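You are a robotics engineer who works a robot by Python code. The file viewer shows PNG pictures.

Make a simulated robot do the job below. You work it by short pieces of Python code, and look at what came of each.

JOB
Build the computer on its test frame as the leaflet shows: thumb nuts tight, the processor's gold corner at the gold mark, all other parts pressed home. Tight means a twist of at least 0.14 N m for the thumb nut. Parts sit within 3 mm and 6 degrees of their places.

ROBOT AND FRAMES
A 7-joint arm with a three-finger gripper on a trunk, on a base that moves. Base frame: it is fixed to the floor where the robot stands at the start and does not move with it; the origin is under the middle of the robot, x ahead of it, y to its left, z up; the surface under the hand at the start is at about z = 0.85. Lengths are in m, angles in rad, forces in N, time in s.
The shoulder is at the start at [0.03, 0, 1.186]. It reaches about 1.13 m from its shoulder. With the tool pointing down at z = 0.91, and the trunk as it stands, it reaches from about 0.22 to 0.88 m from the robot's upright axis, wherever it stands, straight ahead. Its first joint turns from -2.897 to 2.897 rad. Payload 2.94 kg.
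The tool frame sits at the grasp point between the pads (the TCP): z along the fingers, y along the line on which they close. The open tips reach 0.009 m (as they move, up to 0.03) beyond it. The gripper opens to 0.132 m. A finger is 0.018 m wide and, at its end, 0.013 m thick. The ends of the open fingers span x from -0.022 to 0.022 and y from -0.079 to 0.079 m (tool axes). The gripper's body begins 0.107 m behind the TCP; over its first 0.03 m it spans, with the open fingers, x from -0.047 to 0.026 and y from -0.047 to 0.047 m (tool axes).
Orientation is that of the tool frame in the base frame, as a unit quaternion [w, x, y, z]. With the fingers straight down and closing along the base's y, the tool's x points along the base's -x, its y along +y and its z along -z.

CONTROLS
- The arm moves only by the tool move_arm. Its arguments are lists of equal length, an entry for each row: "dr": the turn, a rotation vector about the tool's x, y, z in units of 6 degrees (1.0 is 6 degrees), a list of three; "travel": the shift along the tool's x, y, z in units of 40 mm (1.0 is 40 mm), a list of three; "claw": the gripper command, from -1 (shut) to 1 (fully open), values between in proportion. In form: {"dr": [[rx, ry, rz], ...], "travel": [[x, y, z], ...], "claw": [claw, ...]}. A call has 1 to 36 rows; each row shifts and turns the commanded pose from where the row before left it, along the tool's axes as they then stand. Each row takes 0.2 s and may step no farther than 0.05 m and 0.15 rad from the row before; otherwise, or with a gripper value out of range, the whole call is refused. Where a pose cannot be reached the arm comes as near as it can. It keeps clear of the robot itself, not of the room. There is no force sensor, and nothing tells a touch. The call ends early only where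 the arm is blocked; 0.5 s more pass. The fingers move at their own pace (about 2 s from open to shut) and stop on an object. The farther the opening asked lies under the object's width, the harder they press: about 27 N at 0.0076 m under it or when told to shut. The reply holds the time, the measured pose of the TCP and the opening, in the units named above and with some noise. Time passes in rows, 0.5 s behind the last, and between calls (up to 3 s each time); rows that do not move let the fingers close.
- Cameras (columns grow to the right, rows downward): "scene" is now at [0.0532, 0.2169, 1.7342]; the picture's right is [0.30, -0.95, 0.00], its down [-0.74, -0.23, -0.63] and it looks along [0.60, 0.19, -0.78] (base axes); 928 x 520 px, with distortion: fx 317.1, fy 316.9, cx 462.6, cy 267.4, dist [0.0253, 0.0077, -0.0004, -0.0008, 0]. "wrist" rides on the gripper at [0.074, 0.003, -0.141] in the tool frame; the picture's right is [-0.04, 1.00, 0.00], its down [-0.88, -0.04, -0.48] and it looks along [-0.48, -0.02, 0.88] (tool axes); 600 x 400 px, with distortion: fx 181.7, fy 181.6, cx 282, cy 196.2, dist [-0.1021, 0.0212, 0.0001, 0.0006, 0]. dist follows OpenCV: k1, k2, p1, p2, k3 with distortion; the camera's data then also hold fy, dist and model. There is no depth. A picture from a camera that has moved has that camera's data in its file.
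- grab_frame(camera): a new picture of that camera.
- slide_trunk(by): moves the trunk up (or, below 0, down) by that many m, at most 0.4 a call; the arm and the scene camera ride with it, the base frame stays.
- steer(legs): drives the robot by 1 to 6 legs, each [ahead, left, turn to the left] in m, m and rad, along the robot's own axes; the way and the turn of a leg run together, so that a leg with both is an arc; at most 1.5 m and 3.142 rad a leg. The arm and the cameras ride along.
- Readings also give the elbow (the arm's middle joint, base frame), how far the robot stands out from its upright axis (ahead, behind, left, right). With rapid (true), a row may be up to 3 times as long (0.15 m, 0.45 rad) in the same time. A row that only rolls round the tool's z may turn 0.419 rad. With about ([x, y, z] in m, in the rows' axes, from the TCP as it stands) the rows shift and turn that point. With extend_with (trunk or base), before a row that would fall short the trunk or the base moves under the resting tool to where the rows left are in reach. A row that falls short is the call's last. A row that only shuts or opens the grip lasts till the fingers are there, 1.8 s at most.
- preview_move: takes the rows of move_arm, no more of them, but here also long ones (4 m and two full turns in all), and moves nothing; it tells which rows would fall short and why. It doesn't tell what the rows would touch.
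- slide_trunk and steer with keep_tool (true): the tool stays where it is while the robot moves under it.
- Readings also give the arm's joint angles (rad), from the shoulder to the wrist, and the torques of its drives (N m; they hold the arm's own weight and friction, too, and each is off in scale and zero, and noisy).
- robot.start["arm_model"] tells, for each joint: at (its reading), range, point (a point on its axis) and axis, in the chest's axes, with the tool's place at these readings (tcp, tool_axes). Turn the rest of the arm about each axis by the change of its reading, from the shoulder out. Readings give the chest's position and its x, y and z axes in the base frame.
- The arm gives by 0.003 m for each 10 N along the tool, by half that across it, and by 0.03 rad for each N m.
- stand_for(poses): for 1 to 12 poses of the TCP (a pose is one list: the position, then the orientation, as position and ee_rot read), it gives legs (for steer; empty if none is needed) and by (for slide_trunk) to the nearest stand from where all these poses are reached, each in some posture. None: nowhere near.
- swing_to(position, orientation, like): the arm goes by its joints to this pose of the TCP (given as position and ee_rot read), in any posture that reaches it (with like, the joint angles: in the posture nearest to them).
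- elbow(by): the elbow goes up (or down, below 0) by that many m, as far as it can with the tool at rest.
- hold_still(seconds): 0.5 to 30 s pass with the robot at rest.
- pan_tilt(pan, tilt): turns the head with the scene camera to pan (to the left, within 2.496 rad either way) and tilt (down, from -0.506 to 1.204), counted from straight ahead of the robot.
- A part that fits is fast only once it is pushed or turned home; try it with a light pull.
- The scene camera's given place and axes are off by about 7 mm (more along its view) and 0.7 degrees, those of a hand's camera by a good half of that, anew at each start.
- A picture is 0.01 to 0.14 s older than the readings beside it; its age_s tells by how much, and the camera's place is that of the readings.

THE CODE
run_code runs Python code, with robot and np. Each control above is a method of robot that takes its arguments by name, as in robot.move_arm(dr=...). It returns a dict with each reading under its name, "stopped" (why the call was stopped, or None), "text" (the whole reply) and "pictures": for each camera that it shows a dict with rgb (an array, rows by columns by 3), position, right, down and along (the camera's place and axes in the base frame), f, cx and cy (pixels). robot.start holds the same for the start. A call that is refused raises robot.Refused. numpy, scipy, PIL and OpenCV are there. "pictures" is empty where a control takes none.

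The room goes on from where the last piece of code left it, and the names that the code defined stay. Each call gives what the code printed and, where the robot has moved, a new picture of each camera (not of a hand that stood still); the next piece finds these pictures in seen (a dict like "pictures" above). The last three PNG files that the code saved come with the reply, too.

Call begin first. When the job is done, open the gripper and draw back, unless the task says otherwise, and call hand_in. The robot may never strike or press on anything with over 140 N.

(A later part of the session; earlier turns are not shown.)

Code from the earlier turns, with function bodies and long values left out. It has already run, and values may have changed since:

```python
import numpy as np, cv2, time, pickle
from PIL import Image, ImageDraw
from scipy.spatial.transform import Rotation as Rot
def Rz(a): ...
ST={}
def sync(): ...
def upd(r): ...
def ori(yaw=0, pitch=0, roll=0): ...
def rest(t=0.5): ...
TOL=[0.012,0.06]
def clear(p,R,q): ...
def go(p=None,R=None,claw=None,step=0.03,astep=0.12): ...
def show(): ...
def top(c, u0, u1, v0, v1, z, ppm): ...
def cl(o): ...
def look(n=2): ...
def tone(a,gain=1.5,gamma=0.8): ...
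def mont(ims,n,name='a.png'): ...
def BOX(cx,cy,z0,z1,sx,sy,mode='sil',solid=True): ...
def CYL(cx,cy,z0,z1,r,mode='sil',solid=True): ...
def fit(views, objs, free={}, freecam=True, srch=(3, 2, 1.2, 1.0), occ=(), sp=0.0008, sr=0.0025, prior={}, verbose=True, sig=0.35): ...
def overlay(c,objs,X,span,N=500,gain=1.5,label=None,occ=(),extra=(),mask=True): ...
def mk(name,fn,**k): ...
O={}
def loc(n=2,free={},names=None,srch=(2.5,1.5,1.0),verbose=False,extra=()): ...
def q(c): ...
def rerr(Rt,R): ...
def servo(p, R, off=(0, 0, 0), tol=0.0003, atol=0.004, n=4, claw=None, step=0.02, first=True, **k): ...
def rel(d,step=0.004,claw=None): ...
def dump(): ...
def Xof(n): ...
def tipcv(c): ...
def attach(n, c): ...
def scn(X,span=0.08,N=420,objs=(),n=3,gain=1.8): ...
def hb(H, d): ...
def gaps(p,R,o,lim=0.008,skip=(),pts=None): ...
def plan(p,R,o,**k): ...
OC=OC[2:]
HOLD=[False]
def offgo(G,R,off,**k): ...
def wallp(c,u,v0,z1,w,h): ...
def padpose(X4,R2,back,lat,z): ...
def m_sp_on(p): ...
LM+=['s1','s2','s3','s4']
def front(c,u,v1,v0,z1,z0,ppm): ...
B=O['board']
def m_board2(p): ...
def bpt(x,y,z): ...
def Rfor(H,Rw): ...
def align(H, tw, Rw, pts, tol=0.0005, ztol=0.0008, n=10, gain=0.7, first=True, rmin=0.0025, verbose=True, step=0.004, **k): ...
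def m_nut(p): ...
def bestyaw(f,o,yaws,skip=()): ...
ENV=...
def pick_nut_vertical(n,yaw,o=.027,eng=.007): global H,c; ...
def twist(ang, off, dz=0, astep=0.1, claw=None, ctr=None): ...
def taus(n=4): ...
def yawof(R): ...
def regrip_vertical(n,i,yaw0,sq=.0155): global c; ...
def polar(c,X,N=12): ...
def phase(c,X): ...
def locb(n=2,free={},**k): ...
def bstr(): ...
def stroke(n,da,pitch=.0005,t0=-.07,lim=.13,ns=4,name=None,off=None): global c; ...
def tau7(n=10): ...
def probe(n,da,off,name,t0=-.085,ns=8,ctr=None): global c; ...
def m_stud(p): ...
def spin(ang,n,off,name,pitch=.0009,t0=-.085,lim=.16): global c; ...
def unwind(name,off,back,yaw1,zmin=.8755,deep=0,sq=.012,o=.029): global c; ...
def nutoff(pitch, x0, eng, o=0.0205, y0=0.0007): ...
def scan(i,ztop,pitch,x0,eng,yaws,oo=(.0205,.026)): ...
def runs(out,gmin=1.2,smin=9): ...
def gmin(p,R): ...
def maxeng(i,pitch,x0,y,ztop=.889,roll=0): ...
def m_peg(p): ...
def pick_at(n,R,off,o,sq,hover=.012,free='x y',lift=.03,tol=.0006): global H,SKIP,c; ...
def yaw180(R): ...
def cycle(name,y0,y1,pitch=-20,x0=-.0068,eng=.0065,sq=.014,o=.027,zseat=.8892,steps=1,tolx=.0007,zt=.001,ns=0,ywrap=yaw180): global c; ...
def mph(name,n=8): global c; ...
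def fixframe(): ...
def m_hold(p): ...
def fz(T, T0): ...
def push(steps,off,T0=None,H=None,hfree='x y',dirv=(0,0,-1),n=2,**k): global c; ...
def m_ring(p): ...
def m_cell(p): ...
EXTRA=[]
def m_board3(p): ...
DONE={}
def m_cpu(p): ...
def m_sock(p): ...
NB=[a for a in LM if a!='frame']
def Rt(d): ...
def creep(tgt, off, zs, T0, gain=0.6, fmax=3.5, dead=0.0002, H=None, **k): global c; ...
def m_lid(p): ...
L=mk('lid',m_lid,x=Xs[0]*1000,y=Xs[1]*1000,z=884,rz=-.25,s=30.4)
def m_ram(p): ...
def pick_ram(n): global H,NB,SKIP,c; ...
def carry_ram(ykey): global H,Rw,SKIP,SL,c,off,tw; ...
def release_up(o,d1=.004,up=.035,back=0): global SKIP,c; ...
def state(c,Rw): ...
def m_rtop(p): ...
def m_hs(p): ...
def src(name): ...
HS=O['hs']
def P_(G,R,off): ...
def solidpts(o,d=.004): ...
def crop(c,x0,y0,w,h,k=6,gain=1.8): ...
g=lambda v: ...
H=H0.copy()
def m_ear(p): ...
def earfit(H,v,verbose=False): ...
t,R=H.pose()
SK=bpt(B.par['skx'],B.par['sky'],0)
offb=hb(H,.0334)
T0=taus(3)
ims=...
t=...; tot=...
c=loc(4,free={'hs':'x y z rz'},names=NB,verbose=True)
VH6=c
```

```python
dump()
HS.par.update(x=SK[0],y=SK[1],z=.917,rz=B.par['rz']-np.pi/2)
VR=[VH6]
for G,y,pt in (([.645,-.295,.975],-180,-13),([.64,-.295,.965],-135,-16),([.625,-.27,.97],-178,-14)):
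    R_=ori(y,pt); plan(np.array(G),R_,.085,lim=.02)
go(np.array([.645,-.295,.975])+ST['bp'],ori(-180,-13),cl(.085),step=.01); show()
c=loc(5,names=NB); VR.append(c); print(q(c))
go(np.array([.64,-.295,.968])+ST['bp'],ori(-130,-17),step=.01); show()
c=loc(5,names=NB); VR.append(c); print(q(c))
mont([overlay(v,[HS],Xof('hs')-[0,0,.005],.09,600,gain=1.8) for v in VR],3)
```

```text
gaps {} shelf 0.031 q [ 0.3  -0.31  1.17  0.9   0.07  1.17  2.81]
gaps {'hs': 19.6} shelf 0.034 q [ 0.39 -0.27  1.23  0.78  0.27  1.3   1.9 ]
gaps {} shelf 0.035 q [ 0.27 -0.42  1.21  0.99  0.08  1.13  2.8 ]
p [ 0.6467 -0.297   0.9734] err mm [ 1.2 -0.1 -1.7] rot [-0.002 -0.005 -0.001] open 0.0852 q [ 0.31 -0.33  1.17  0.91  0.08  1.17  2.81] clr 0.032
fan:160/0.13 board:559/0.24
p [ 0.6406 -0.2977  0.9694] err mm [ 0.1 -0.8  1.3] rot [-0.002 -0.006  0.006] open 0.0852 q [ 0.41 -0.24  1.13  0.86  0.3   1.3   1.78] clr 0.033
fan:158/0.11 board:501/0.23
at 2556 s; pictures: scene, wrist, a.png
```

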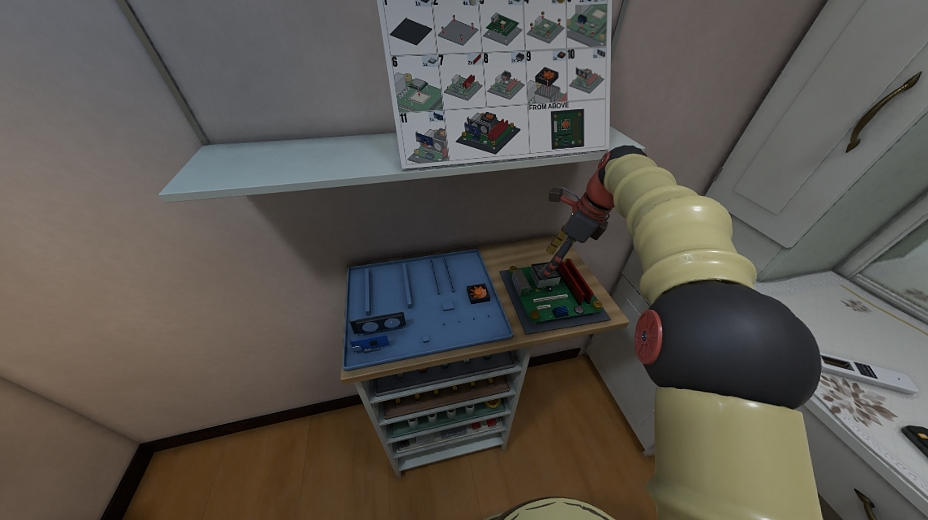

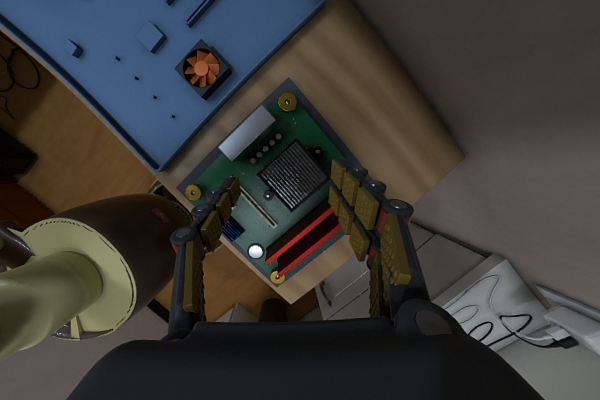

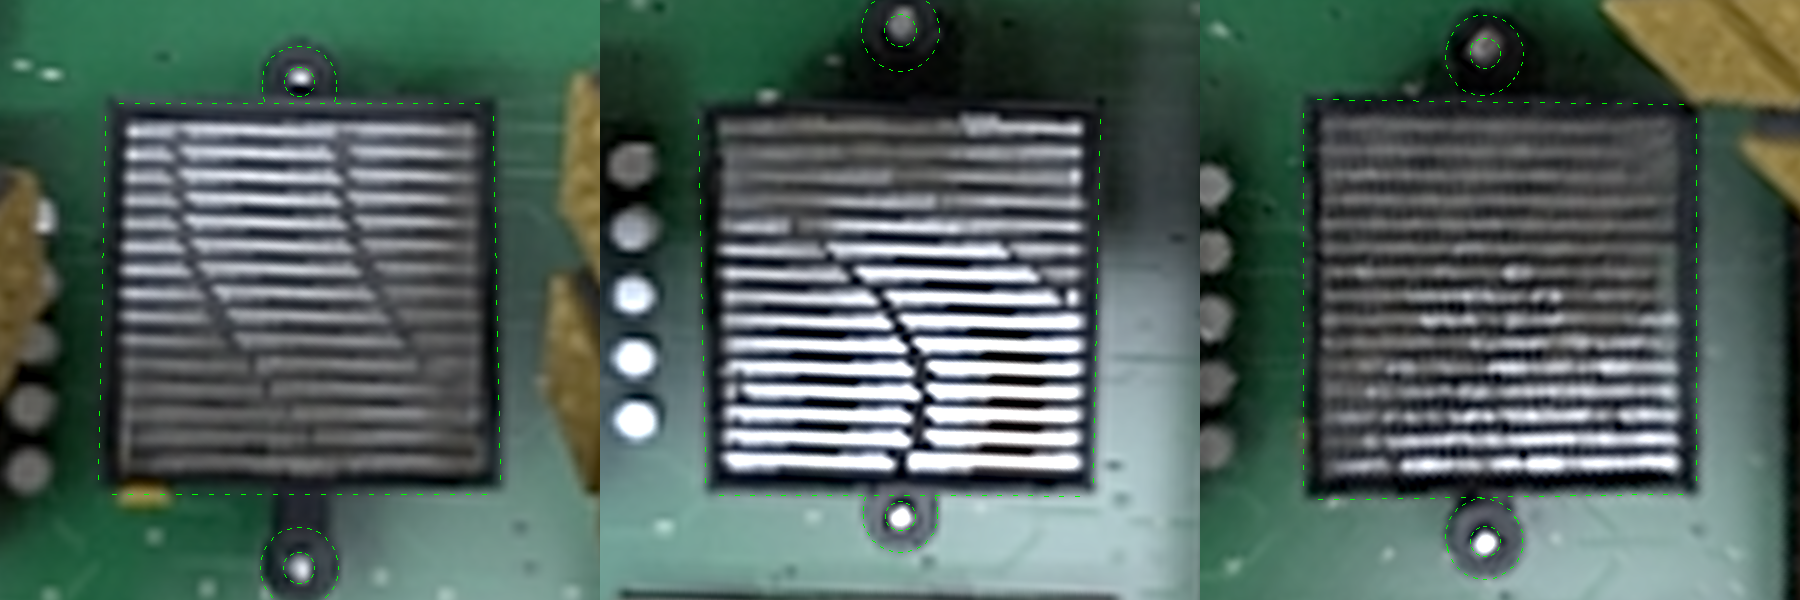

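```python
def m_rim(p):
    g=[BOX(0,0,-p['h'],0,p['s'],p['s'],'topsil',False),BOX(0,0,-p['h'],-.004,p['s'],p['s'],'none')]
    for sg in(-1,1): g+=[CYL(0,sg*p['d'],-p['ez']-p['eh'],-p['ez'],p['er'],'sil')]
    return g
RM=mk('hs',m_rim,x=SK[0]*1000,y=SK[1]*1000,z=917,rz=np.degrees(B.par['rz'])-90,s=57,h=33.4,d=41,ez=28.94,eh=4.4,er=6.38)
st=fit(VR,[RM,B,O['fan']],{'hs':'x y z rz s ez d'},srch=(1.5,1,1),occ=OC,verbose=True)
print(SK,bstr())
zt=RM.par['z']
ims=[]
for v in VR:
    a=top(v,RM.par['x']-.035,RM.par['x']+.035+1e-7,RM.par['y']-.035,RM.par['y']+.035+1e-7,zt,8); a=tone(a,2.0); im=Image.fromarray(a); d=ImageDraw.Draw(im)
    for s_,col in((RM.par['s']*1000,'lime'),(53,'red')):
        for sg in(-1,1):
            x=280+sg*s_*4
            for y in range(60,520,60): d.line([(x,y),(x,y+12)],fill=col); d.line([(y,x),(y+12,x)],fill=col)
    ims.append(np.asarray(im))
mont(ims,3)
```

```text
hs x=657.50(0.09) y=-294.74(0.09) z=918.24(0.79) rz=-90.12(0.12)d s=57.29(0.26) ez=29.87(1.17) d=41.36(0.23) n 406 med 0.17
[ 0.6567 -0.2944  0.8753] B 627.0 -308.3 -0.01
at 2556 s; pictures: a.png
```

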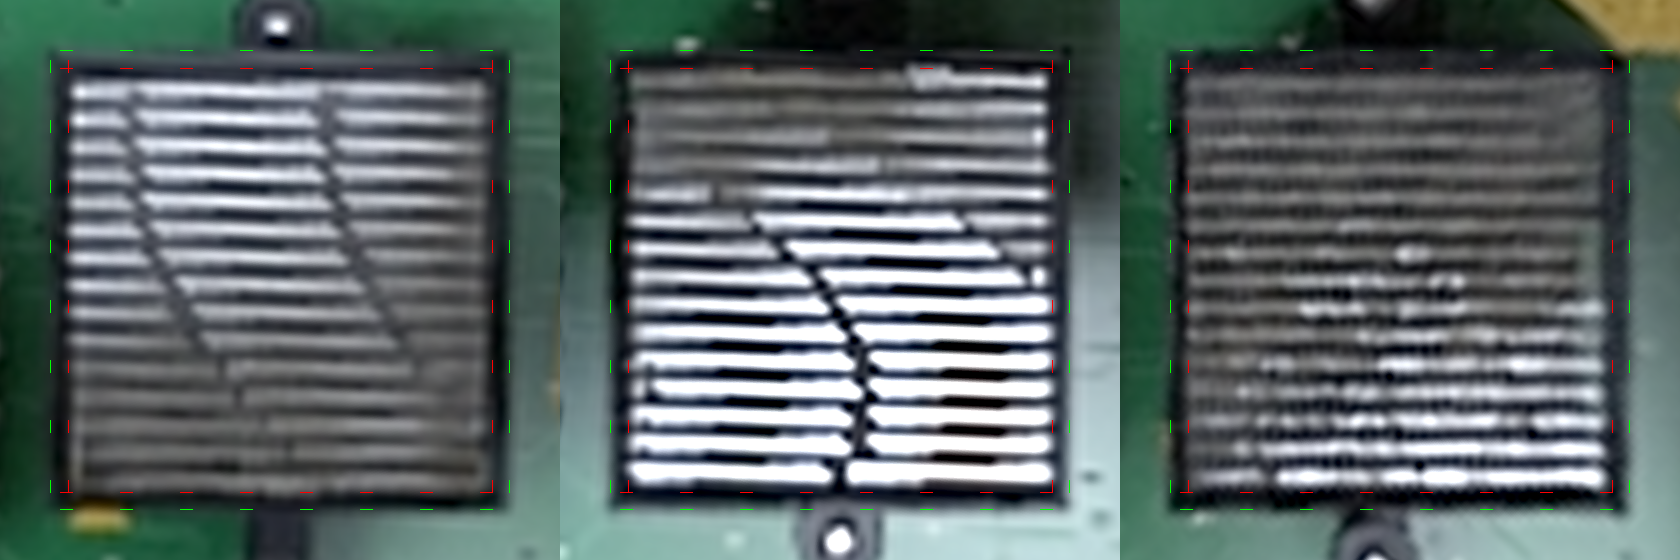

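```python
tB,RB=B.pose(); rl_=(RM.pose()[0]-tB)@RB; print(rl_*1000)
HSL=np.array([rl_[0],rl_[1],.0424])
DONE['hs']=O.pop('hs') if isinstance(DONE,dict) else DONE.append(O.pop('hs'))
EXTRA.append(BOX(HSL[0],HSL[1],.0083,HSL[2],.0573,.0573,'none'))
for sg in(-1,1): EXTRA.append(CYL(HSL[0]+sg*.0412,HSL[1],.0083,.0128,.0064,'none'))
def loc(n=2,free={},names=None,srch=(2.5,1.5,1.0),verbose=False,extra=()):
    c=look(n); names=LM if names is None else names
    objs=[O[k] for k in names]+[O[k] for k in free if k in O and k not in names]+list(extra)
    occ=[o for o in OC+list(O.values()) if o not in objs]
    if HOLD[0] and not extra: occ.append(H)
    c['st']=fit([c],objs,free,srch=srch,occ=occ,sp=0.0007,sr=0.0025,verbose=verbose); ST['c']=c
    return c
FAN=O['fan']; X=Xof('fan'); print(FAN,[ (o.name,o.fn(o.par)) for o in ENV if o.name=='rims'])
for PF in(-12,-10,12):
  for eng in(.0065,.0075):
    OFFF=nutoff(PF,0,eng,o=.052,y0=.0008)
    for y in((-178.8,) if PF<0 else (1.2,)):
        R_=ori(y,PF); print(PF,eng,np.round(OFFF*1000,1),end=' pick ')
        print(gaps(P_(X,R_,OFFF),R_,.059,lim=.012),'%.3f'%clear(P_(X,R_,OFFF),R_,ST['q']),end=' place ')
        G=bpt(HSL[0],HSL[1],HSL[2]+.013); print(gaps(P_(G,R_,OFFF),R_,.052,lim=.012),'%.3f'%clear(P_(G+[0,0,.015],R_,OFFF),R_,ST['q']))
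```

```text
[30.5514 13.597  42.9404]
fan x=661.63 y=-113.75 z=869.10 rx=0.00d ry=0.00d rz=1.20d h=15.86 s=51.93 r=24.29 [('rims', [('box', -0.1625, 0, -0.014, 0, 0.004, 0.3865, 'none', True), ('box', 0.1625, 0, -0.014, 0, 0.004, 0.3865, 'none', True), ('box', 0, -0.19125, -0.014, 0, 0.329, 0.004, 'none', True), ('box', 0, 0.19125, -0.014, 0, 0.329, 0.004, 'none', True)])]
-12 0.0065 [ 1.4  0.8 24.1] pick {'rims': 0.5, 'floor': 5.7, 'table': 8.5, 'fan': 2.7} 0.039 place {'board': 1.9} 0.025
-12 0.0075 [ 1.6  0.8 23.2] pick {'rims': 0.5, 'floor': 4.7, 'table': 7.5, 'fan': 2.7} 0.040 place {'board': 0.9} 0.025
-10 0.0065 [ 1.1  0.8 24.1] pick {'rims': 0.5, 'floor': 6.4, 'table': 9.2, 'fan': 2.7} 0.030 place {'board': 2.7} 0.016
-10 0.0075 [ 1.3  0.8 23.1] pick {'rims': 0.5, 'floor': 5.4, 'table': 8.2, 'fan': 2.7} 0.030 place {'board': 1.7} 0.016
12 0.0065 [-1.4  0.8 24.1] pick {'rims': -1.1, 'floor': 5.7, 'table': 8.5, 'fan': 2.7} 0.039 place {'board': 1.9} 0.025
12 0.0075 [-1.6  0.8 23.2] pick {'rims': -1.1, 'floor': 4.7, 'table': 7.5, 'fan': 2.7} 0.040 place {'board': 0.9} 0.025
at 2556 s; pictures: none, as the robot has not moved
```

```python
PF=-12; OFFF=nutoff(PF,0,.0068,o=.052,y0=.0008); X=Xof('fan'); RF=ori(np.degrees(FAN.par['rz'])-180,PF)
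ST['bp']=ST['cp']-c['p']; ST['ba']=rerr(ST['cR'],c['R'])
go(np.array([.635,-.22,.975]),ori(-160,-14),step=.02)
offgo(X+[-.01,0,.06],RF,OFFF,claw=cl(.075),step=.02); show()
offgo(X+[0,0,.025],RF,OFFF,step=.015); show()
c=loc(5,names=['board'],free={'fan':'x y rz'},verbose=True); print(q(c)); VF1=c; X=Xof('fan')
rims=[o for o in ENV if o.name=='rims'][0]; t,R=rims.pose()
L=[(np.array([t+R@[x,y,0] for x in(-.06,.04)]),'red') for y in(-.18925,-.19325)]
mont([overlay(c,[FAN],X+[0,-.015,0],.11,800,gain=1.8,extra=L+tipcv(c))],1)
```

```text
Traceback (most recent call last):
  File "code243", line 4, in <module>
    offgo(X+[-.01,0,.06],RF,OFFF,claw=cl(.075),step=.02); show()
    ~~~~~^^^^^^^^^^^^^^^^^^^^^^^^^^^^^^^^^^^^^^^^^^^^^^^
RuntimeError: wrist joints [ 0.0028 -0.369   1.1584  1.0205  0.0221  1.124   3.0553] at row 4
at 2558 s; pictures: scene, wrist
```

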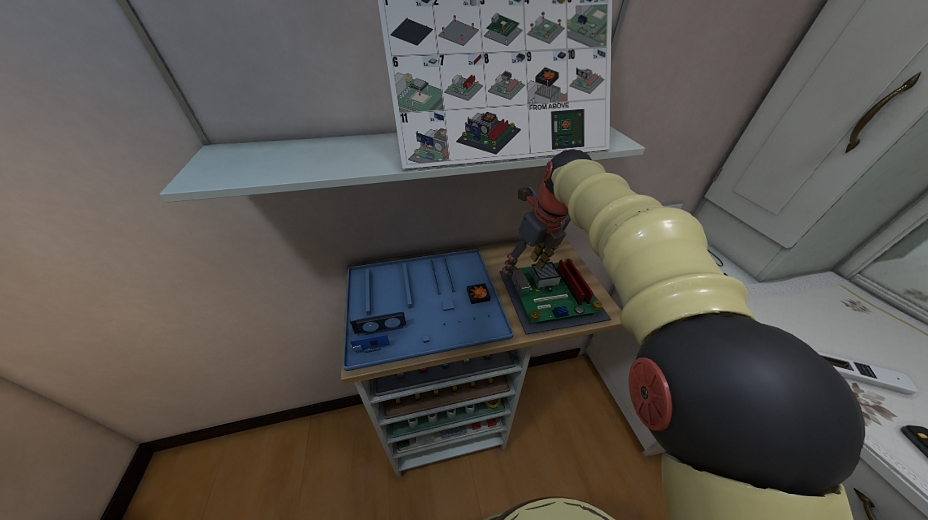

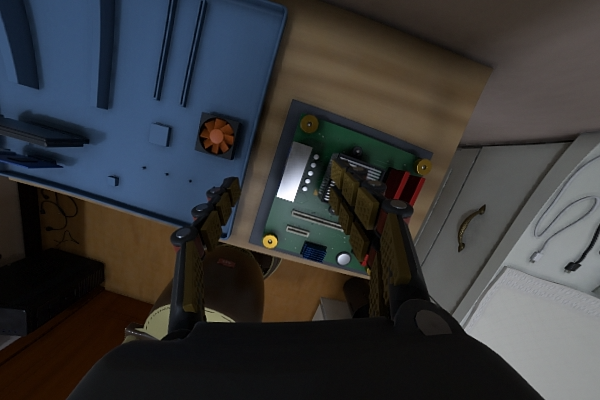

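```python
r=upd(robot.steer(legs=[[0.0,0.13,0]],keep_tool=True)); print(r['text']); sync()
ST['bp']=np.zeros(3); ST['ba']=np.zeros(3)
c=loc(3,names=NB,srch=(5,3,1.5,1.0)); print(q(c)); print(ST['p']-c['p'],rerr(ST['R'],c['R'])); show()
ST['bp']=ST['cp']-c['p']; ST['ba']=rerr(ST['cR'],c['R'])
plan(P_(X,RF,OFFF),RF,.058); G=bpt(HSL[0],HSL[1],HSL[2]+.013); plan(P_(G,ori(-180,PF),OFFF),ori(-180,PF),.052)
```

```text
time: 2561.4
position: [0.667, 0.0824, 0.9751]
ee_rot: [-0.048, 0.913, 0.389, 0.114]
opening: 0.0852
joint angles: [0.449, -0.244, 1.073, 0.922, 0.192, 1.216, 2.286]
joint torques: [0.2, -21.66, -23.96, -14.41, 0.7, -0.73, -0.09]
elbow: [0.2047, 0.03, 1.2714]
trunk travel left (down, up): [0.002, 0.542]
robot x, y, heading: [0.0361, 0.0176, 0.451]
stands out: [0.648, 0.288, 0.273, 0.3]
chest position: [0.0411, 0.0198, 0.9328]
chest axes: [[0.9001, 0.4357, -0.0036], [-0.4357, 0.9001, 0.0006], [0.0035, 0.0011, 1.0]]
head pan, tilt: [-0.199, 0.752]
fan:157/0.14 board:510/0.28
[ 0.0001 -0.0014  0.0003] [-0.0009  0.001  -0.0016]
p [ 0.6351 -0.2197  0.9751] err mm [0. 0. 0.] rot [0. 0. 0.] open 0.0852 q [ 0.45 -0.24  1.07  0.92  0.19  1.22  2.29] clr 0.030
gaps {'rims': 1.0, 'floor': 5.3, 'fan': 2.2} shelf 0.039 q [ 0.2  -0.29  1.18  1.02  0.05  1.02  2.89]
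gaps {'board': 1.6} shelf 0.027 q [ 0.5  -0.09  1.02  0.82  0.11  1.19  2.6 ]
at 2561 s; pictures: scene, wrist
```

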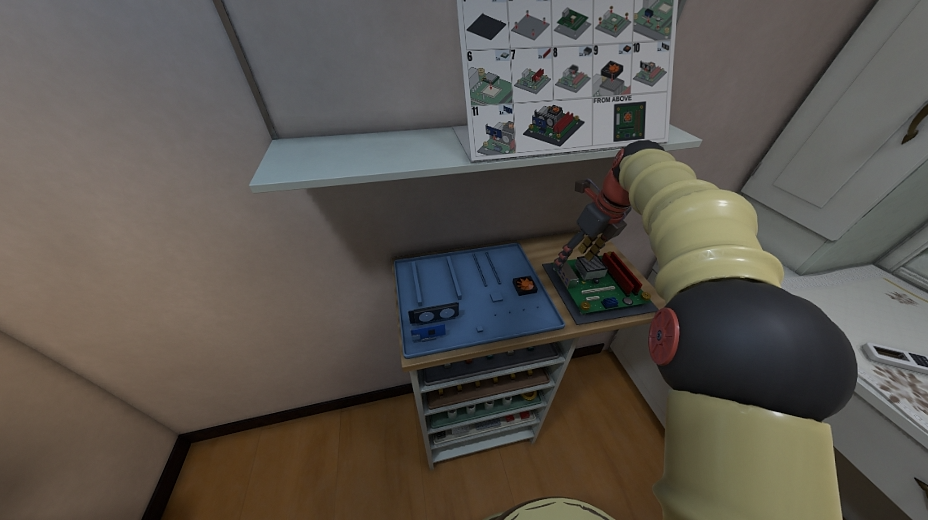

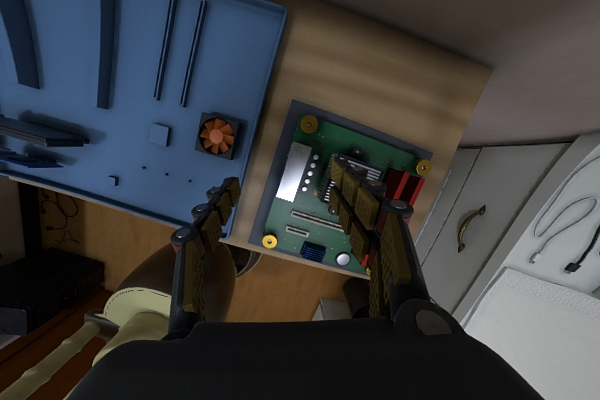

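```python
offgo(X+[-.01,0,.07],RF,OFFF,claw=cl(.075),step=.02); show()
offgo(X+[0,0,.025],RF,OFFF,step=.015); show()
c=loc(5,names=['board'],free={'fan':'x y rz'},verbose=True); print(q(c)); VF1=c; X=Xof('fan')
rims=[o for o in ENV if o.name=='rims'][0]; t,R=rims.pose()
L=[(np.array([t+R@[x,y,0] for x in(-.06,.04)]),'red') for y in(-.18925,-.19325)]
mont([overlay(c,[FAN],X+[0,-.015,0],.11,800,gain=1.8,extra=L+tipcv(c))],1)
```

```text
p [ 0.6455 -0.1136  0.9633] err mm [0.2 0.9 0.9] rot [-0.001 -0.004  0.004] open 0.0751 q [ 0.22 -0.32  1.09  1.03  0.06  1.14  2.88] clr 0.028
p [ 0.6563 -0.1135  0.9167] err mm [ 0.9  1.  -0.7] rot [-0.001 -0.003  0.006] open 0.0751 q [ 0.21 -0.3   1.15  1.02  0.06  1.06  2.88] clr 0.027
fan x=661.49(0.20) y=-114.70(0.18) rz=1.38(0.32)d n 155 med 0.18
board:483/0.18 fan:155/0.18
at 2565 s; pictures: scene, wrist, a.png
```

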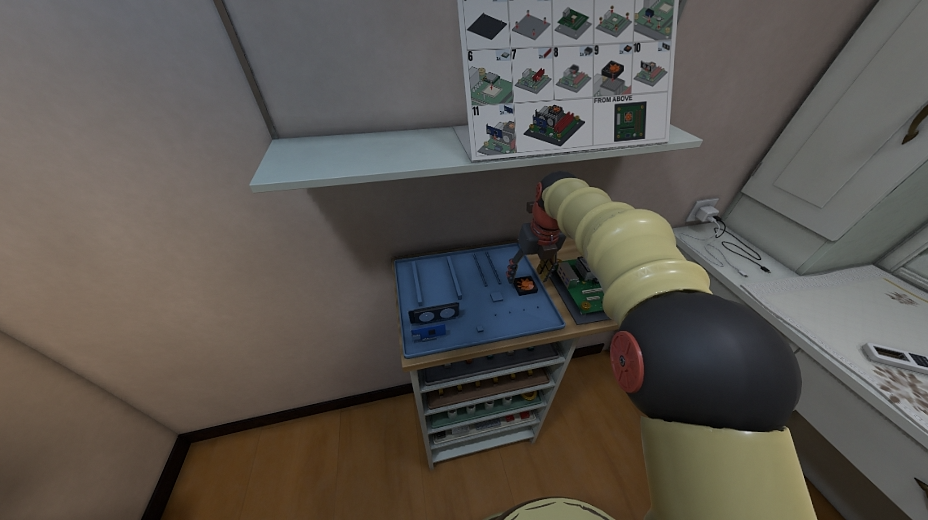

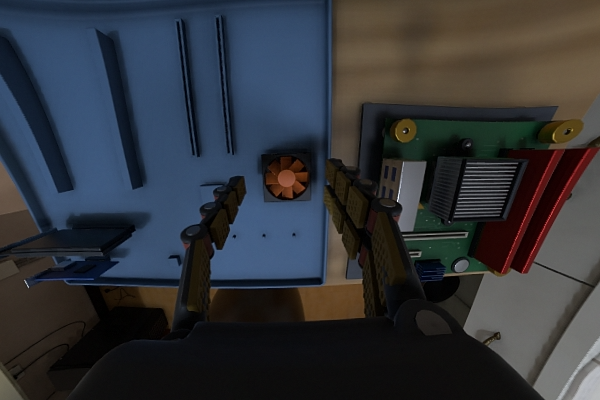

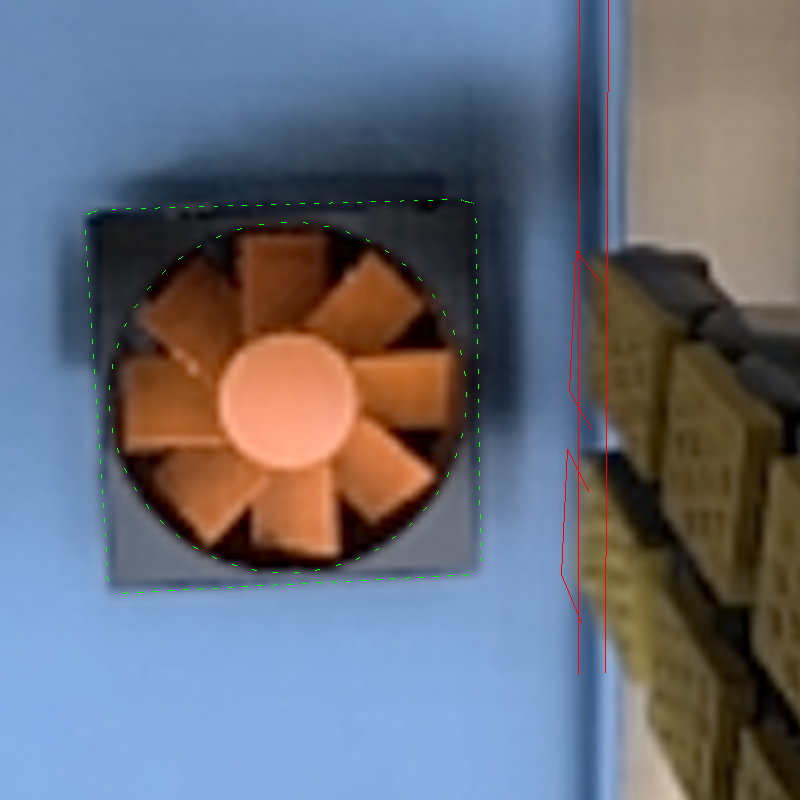

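```python
def m_rims2(p): return [BOX(-.1625,0,-.014,0,.004,.3865,'none'),BOX(.1625,0,-.014,0,.004,.3865,'none'),BOX(0,-.1941,-.014,0,.329,.0035,'none'),BOX(0,.19125,-.014,0,.329,.004,'none')]
rims.fn=m_rims2
ST['bp']=ST['cp']-c['p']; ST['ba']=rerr(ST['cR'],c['R'])
RF=ori(1.3-180,PF); OFFF=nutoff(PF,0,.0068,o=.052,y0=.0010); print(gaps(P_(X,RF,OFFF),RF,.0575,lim=.012))
c=servo(X+[0,0,.015],RF,off=OFFF,tol=.0006,n=3,claw=cl(.0575),step=.005,names=NB,free={'fan':'x y'}); X=Xof('fan'); print(X)
c=servo(X+[0,0,.013],RF,off=OFFF,tol=.0006,n=3,step=.004,names=NB)
c=loc(4,names=NB); VF2=c
mont([overlay(c,[FAN],X+[0,-.005,0],.11,700,gain=1.8,extra=tipcv(c))],1); show()
```

```text
{'rims': 3.6, 'floor': 5.3, 'table': 8.1, 'fan': 1.8}
  servo [ 0.18  1.36 -0.4 ] [ 1.  -6.4 -2. ] sd [0.16 0.13 0.23]
  servo [ 0.12 -0.53 -0.59] [ 0.6 -6.3  5.6] sd [0.17 0.13 0.23]
  servo [-0.78 -0.23  0.4 ] [ 1.4 -6.4  5.1] sd [0.17 0.13 0.23]
  servo [-0.68 -0.25 -0.  ] [ 1.1 -5.5  4.9] sd [0.16 0.13 0.23]
[ 0.6612 -0.1143  0.8691]
  servo [ 1.28  0.6  -1.01] [-6.8  3.2 -2.4] sd [0.09 0.08 0.17]
  servo [-0.56 -0.87  1.57] [-6.9  2.  -3.5] sd [0.09 0.08 0.16]
  servo [-0.01 -0.23 -0.36] [-7.3  2.4 -3.4] sd [0.09 0.08 0.17]
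p [ 0.6557 -0.115   0.9064] err mm [1.2 1.6 0.5] rot [ 0.002 -0.003  0.002] open 0.0573 q [ 0.22 -0.3   1.16  1.03  0.07  1.04  2.87] clr 0.033
at 2569 s; pictures: scene, wrist, a.png
```

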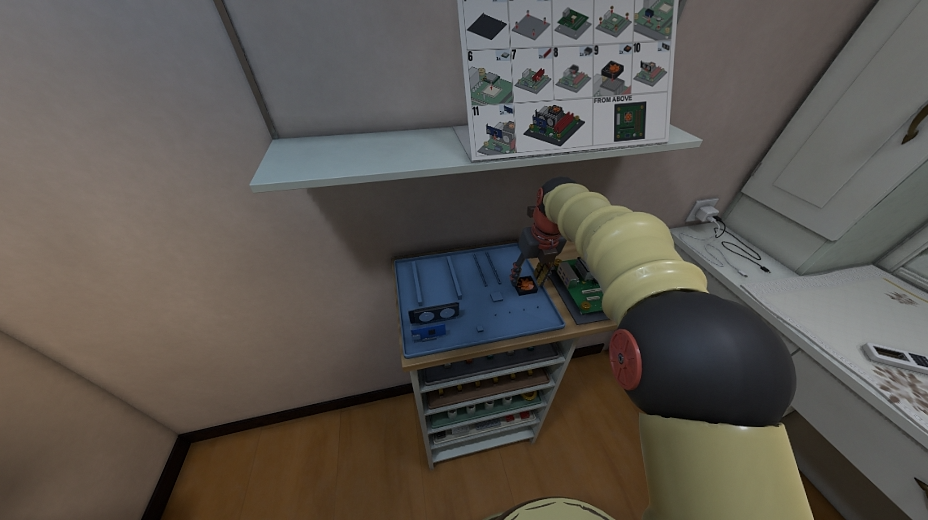

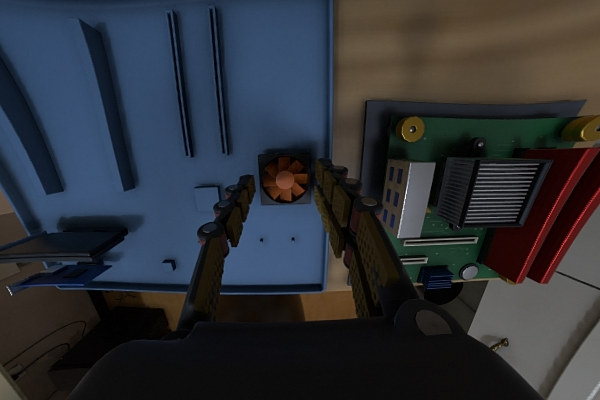

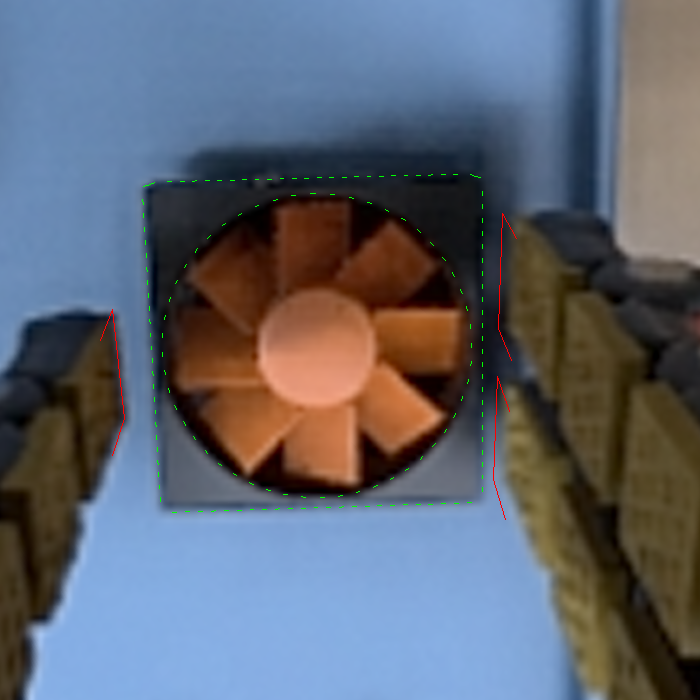

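```python
T0=ST['tau'].copy()
c=servo(X+[0,0,.006],RF,off=OFFF,tol=.0007,n=3,step=.003,names=NB); print(np.round(fz(ST['tau'],T0),1))
c=servo(X,RF,off=OFFF,tol=.0005,n=5,step=.003,names=NB); print(np.round(fz(ST['tau'],T0),1))
c=loc(4,names=['board'],free={'fan':'x y rz'},verbose=True); VF3=c; print(((Xof('fan')-c['p'])@c['R']-OFFF)*1000)
SKIP={'fan'}
go(claw=cl(.040)); rest(.5); show()
c=loc(4,names=['board'],free={'fan':'x y rz'},verbose=True); VF4=c
H=attach('fan',c); print(H); fan0=dict(FAN.par); LM.remove('fan'); NB.remove('fan'); FAN.par['z']=0; HOLD[0]=True
rel([0,0,.008],step=.003); rel([0,0,.02],step=.01); show()
c=loc(4,names=NB); h=H.copy(); fit([c],[h],{h.name:'x y z rx ry rz'},freecam=False,srch=(2,1.2,1)); VF5=c
t,Rb=h.wpose(c); print(t,np.degrees(Rot.from_matrix(Rb).as_euler('xyz')))
mont([overlay(VF4,[H],H.wpose(VF4)[0],.09,600,gain=1.8),overlay(c,[H],t,.09,600,gain=1.8)],2)
```

```text
servo [-0.15  0.95  0.22] [ 2.   0.6 -3.4] sd [0.09 0.08 0.16]
  servo [ 0.09  0.93 -0.1 ] [ 1.9  0.7 -3.5] sd [0.09 0.08 0.16]
  servo [ 0.92 -0.68 -0.84] [ 1.3  0.3 -3.4] sd [0.09 0.08 0.16]
  servo [-0.39  0.37  0.51] [ 1.5 -0.7 -2.8] sd [0.09 0.08 0.16]
[-0.7 -0.5  0.5]
  servo [-0.23  0.09 -0.56] [ 3.4 -0.1  5.4] sd [0.08 0.08 0.15]
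  servo [ 0.87 -0.37  0.2 ] [3.8 0.2 5.5] sd [0.08 0.08 0.15]
  servo [-0.21 -0.58  1.05] [ 3.7 -0.9  5.4] sd [0.08 0.08 0.15]
  servo [0.02 0.01 0.51] [ 3.8 -0.5  5.1] sd [0.08 0.08 0.15]
  servo [ 0.41  0.89 -0.32] [ 3.9 -0.3  5.3] sd [0.08 0.08 0.15]
  servo [ 0.26  0.   -1.2 ] [ 3.8 -0.6  5.6] sd [0.08 0.08 0.15]
[-0.3 -0.3  0.6]
fan x=661.31(0.17) y=-114.33(0.19) rz=1.24(0.31)d n 135 med 0.17
[0.056  0.0206 1.1932]
p [ 0.6566 -0.1154  0.8934] err mm [ 1.1 -0.1  0.2] rot [-0.     0.001  0.003] open 0.0516 q [ 0.21 -0.29  1.17  1.04  0.05  1.02  2.89] clr 0.037
fan x=661.31(0.16) y=-113.86(0.20) rz=0.84(0.31)d n 115 med 0.16
fan_h x=0.69 y=0.79 z=24.44 rx=0.00d ry=0.00d rz=0.00d h=15.86 s=51.93 r=24.29
p [ 0.6558 -0.1139  0.9196] err mm [ 0.4  1.4 -1.6] rot [-0.     0.001  0.003] open 0.0516 q [ 0.21 -0.29  1.13  1.03  0.05  1.07  2.89] clr 0.026
fan_h x=0.87(0.22) y=0.85(0.18) z=24.54(0.43) rx=0.25(1.55)d ry=-1.67(0.85)d rz=0.11(0.51)d n 114 med 0.12
[ 0.661  -0.1137  0.8959] [0.2329 1.6902 0.7162]
at 2578 s; pictures: scene, wrist, a.png
```

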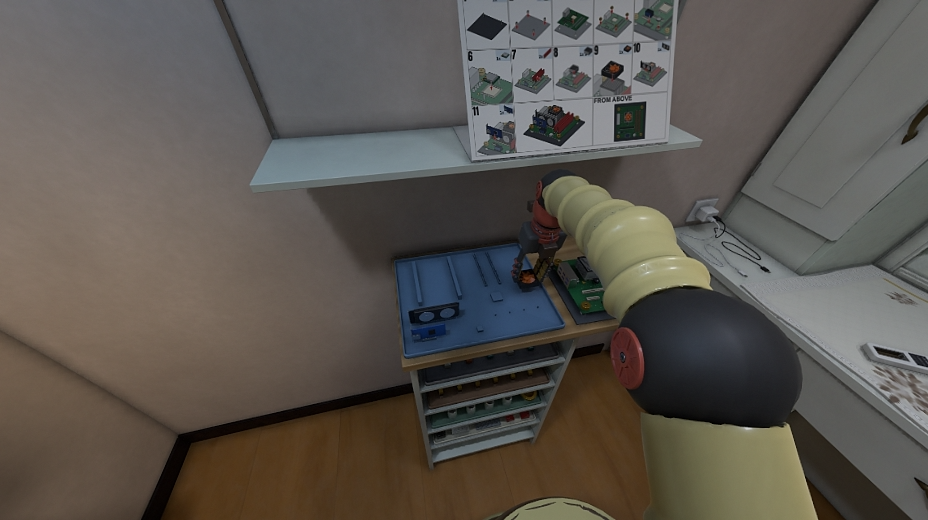

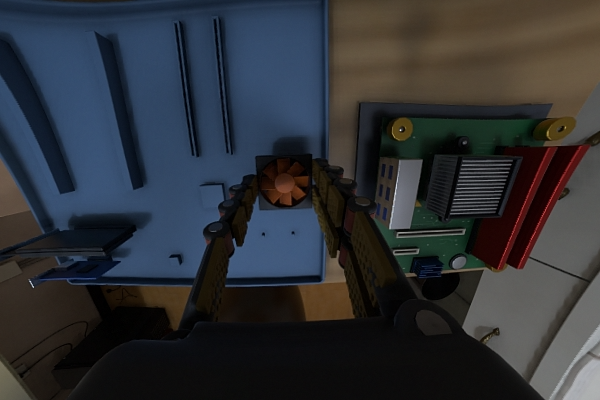

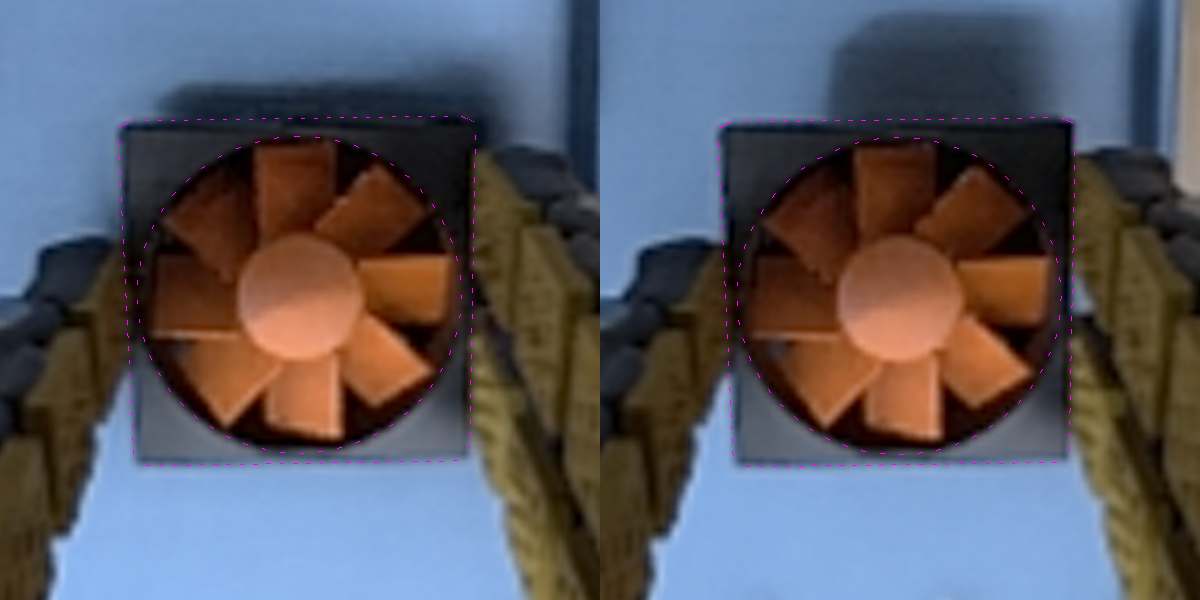

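```python
SKIP=set(); fit([c],[H],{H.name:'x y rz'},freecam=False,srch=(1.5,1,1))
off=hb(H,0); ST['bp']=ST['cp']-c['p']; ST['ba']=rerr(ST['cR'],c['R'])
RWF=Rz(B.par['rz']); R_=Rfor(H,RWF); GF=bpt(*HSL); print(GF)
offgo([.650,-.114,.95],R_,off,step=.015); show()
offgo([.650,GF[1],.95],R_,off,step=.02); show()
offgo(GF+[0,0,.016+.008],R_,off,step=.008); show()
PTS=[[a*.026,b*.026,-.016] for a in(-1,1) for b in(-1,1)]
c=align(H,GF+[0,0,.016+.005],RWF,PTS,tol=.0005,n=4,names=NB)
c=loc(5,names=NB); print(q(c)); VF6=c; h=H.copy(); fit([c],[h],{h.name:'x y rz'},freecam=False,srch=(1.5,1,1))
RM2=RM.copy('rm'); RM2.par.update(x=GF[0],y=GF[1],z=GF[2])
mont([overlay(c,[H,RM2],GF,.11,700,gain=2.0),scn(GF,.14,700)],2)
```

```text
fan_h x=0.66(0.09) y=0.82(0.13) rz=0.03(0.31)d n 115 med 0.15
[ 0.6575 -0.2947  0.9177]
p [ 0.645  -0.115   0.9755] err mm [0.3 0.6 0.3] rot [-0.001 -0.003  0.006] open 0.0516 q [ 0.22 -0.33  1.09  1.    0.05  1.17  2.9 ] clr 0.026
p [ 0.6462 -0.2972  0.9749] err mm [ 1.6 -0.9 -0.3] rot [-0.    -0.003  0.004] open 0.0516 q [ 0.52 -0.1   1.    0.82  0.11  1.23  2.58] clr 0.029
p [ 0.6516 -0.2966  0.9667] err mm [-0.6 -0.3 -0.2] rot [-0.001 -0.003  0.006] open 0.0516 q [ 0.51 -0.09  1.01  0.82  0.11  1.22  2.59] clr 0.025
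  align [-0.49  0.13 -1.71] [-0.5  3.4 -5.8] max xy 0.70 z 1.81
  align [-0.14  0.33  0.46] [-3.   1.7  2.7] max xy 0.46 z 0.58
board:403/0.26
fan_h x=0.84(0.09) y=0.71(0.15) rz=-0.27(0.36)d n 111 med 0.16
at 2584 s; pictures: scene, wrist, a.png
```

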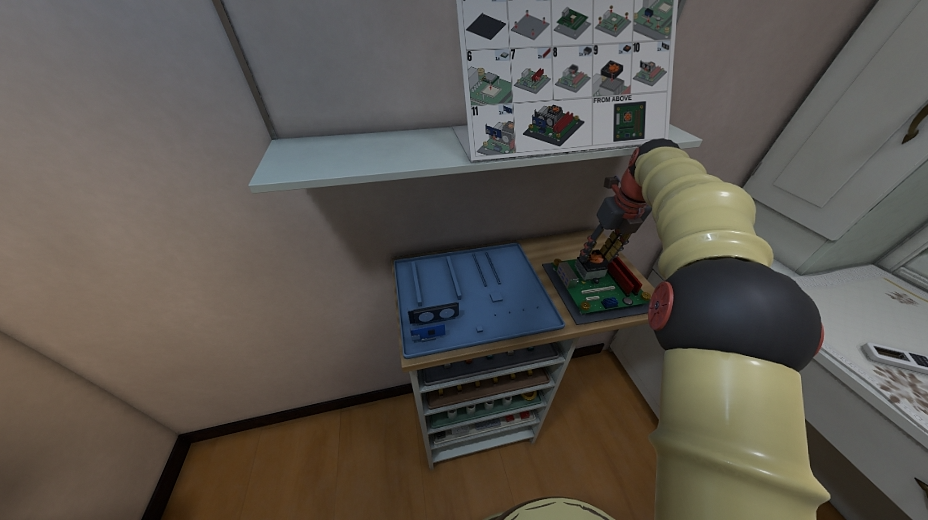

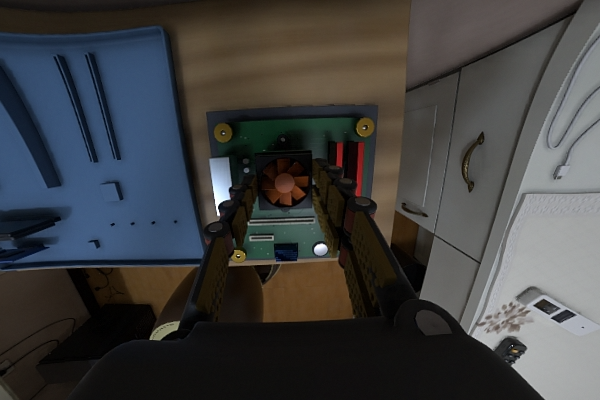

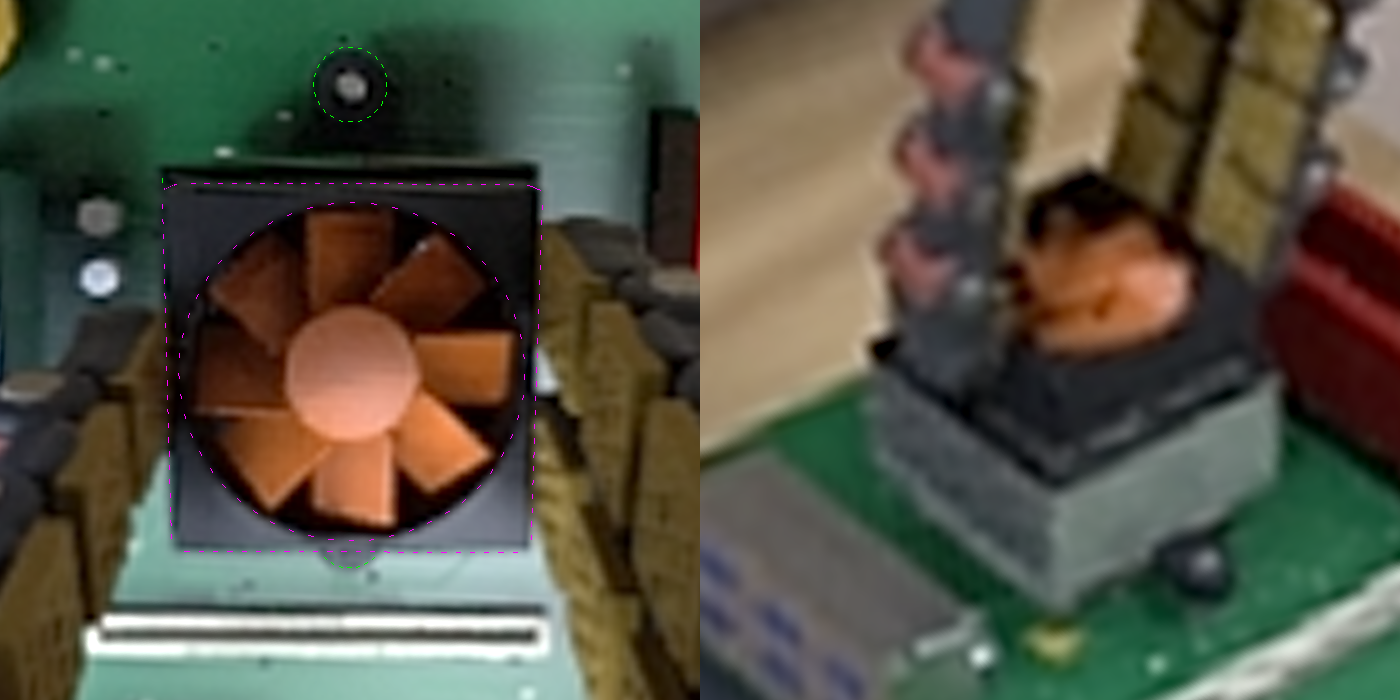

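```python
offb=hb(H,.016); T0=taus(3); TOL[0]=.03; SKIP={'board'}
ok=creep(GF,offb,[.001]*11,T0,fmax=4.5,H=H,names=NB); print(ok)
```

```text
err [0.76 0.83] z 921.14 F [ 0.1 -0.1  0.2] o 0.0516 [0.22 0.07]
err [-0.3   0.43] z 920.28 F [ 0.7  0.2 -0.3] o 0.0516 [0.33 0.07]
err [ 0.92 -0.75] z 919.31 F [-0.3 -0.1  0.1] o 0.0516 [ 0.15 -0.17]
err [ 0.36 -0.39] z 918.29 F [ 0.4 -0.  -0.4] o 0.0516 [ 0.19 -0.12]
err [ 0.42 -0.43] z 918.47 F [ 0.2 -0.1 -0.3] o 0.0516 [ 0.19 -0.18]
err [-0.43  0.08] z 917.23 F [-0.1  0.3  0.8] o 0.0516 [ 0.35 -0.33]
err [-0.32  0.36] z 915.80 F [ 0.1 -0.1  0.5] o 0.0516 [ 0.3  -0.15]
err [-0.68  0.39] z 914.81 F [ 0.1 -0.6  0.3] o 0.0516 [ 0.31 -0.08]
err [-0.32  0.06] z 914.85 F [-0.4  0.8  2.1] o 0.0516 [0.31 0.01]
err [-0.33  0.06] z 914.85 F [-0.4  1.   2. ] o 0.0516 [ 0.3  -0.06]
err [-0.35  0.08] z 914.85 F [-0.6  2.1  5.9] o 0.0516 [0.28 0.01]
False
at 2590 s; pictures: scene, wrist
```

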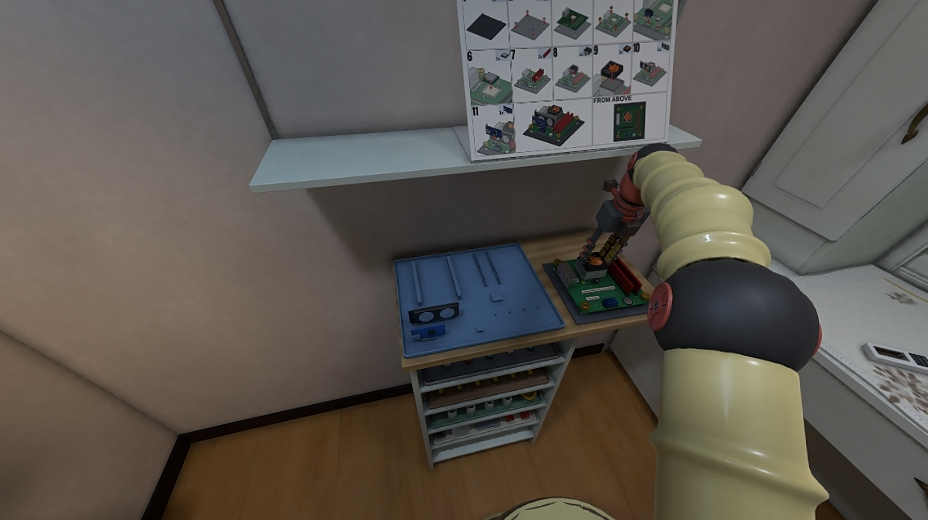

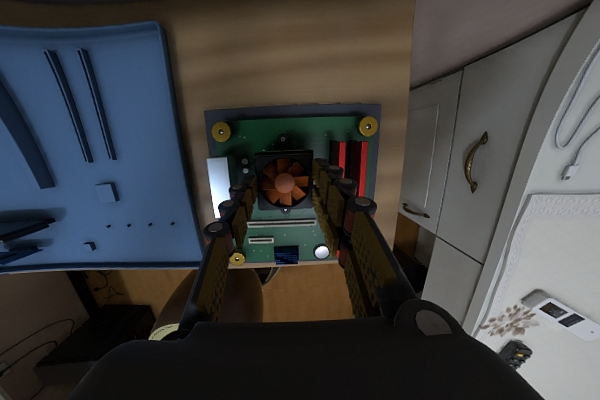

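```python
c=push([.0015,.0015,.0015,.0015],offb,T0,H,hfree='x y z',n=3,names=NB)
def pull(steps,offb,zmax,fmin=-5.5):
    global c
    tot=0
    for d in steps:
        rel([0,0,d],step=.003); tot+=d; T=ST['tau'].copy(); h=H.copy(); c=loc(3,free={h.name:'x y z'},extra=[h],names=NB); F=fz(T,T0)
        t,Rb=h.wpose(c); x=c['p']+c['R']@offb; print('%.1f'%(tot*1000),np.round(x*1000,2),'top',np.round(t*1000,2),'F',np.round(F,1))
        if F[2]<fmin or x[2]>zmax: break
    return tot
mont([overlay(c,[H,RM2],GF,.11,700,gain=2.0),scn(GF,.14,700)],2)
```

```text
cmd 1.5 [ 657.16 -294.67  914.84] F [-1.7  2.3  7.8] o 0.0516 [ 0.75 -0.03 -1.16]
cmd 3.0 [ 657.2  -294.66  914.81] F [-3.9  2.2 10.2] o 0.0516 [ 0.74 -0.04 -1.17]
cmd 4.5 [ 657.19 -294.65  914.82] F [-5.3  2.6 12.3] o 0.0516 [ 0.71  0.04 -1.12]
cmd 6.0 [ 657.23 -294.6   914.73] F [-3.7  0.5 15.4] o 0.0516 [ 0.76 -0.04 -1.2 ]
at 2592 s; pictures: scene, wrist, a.png
```

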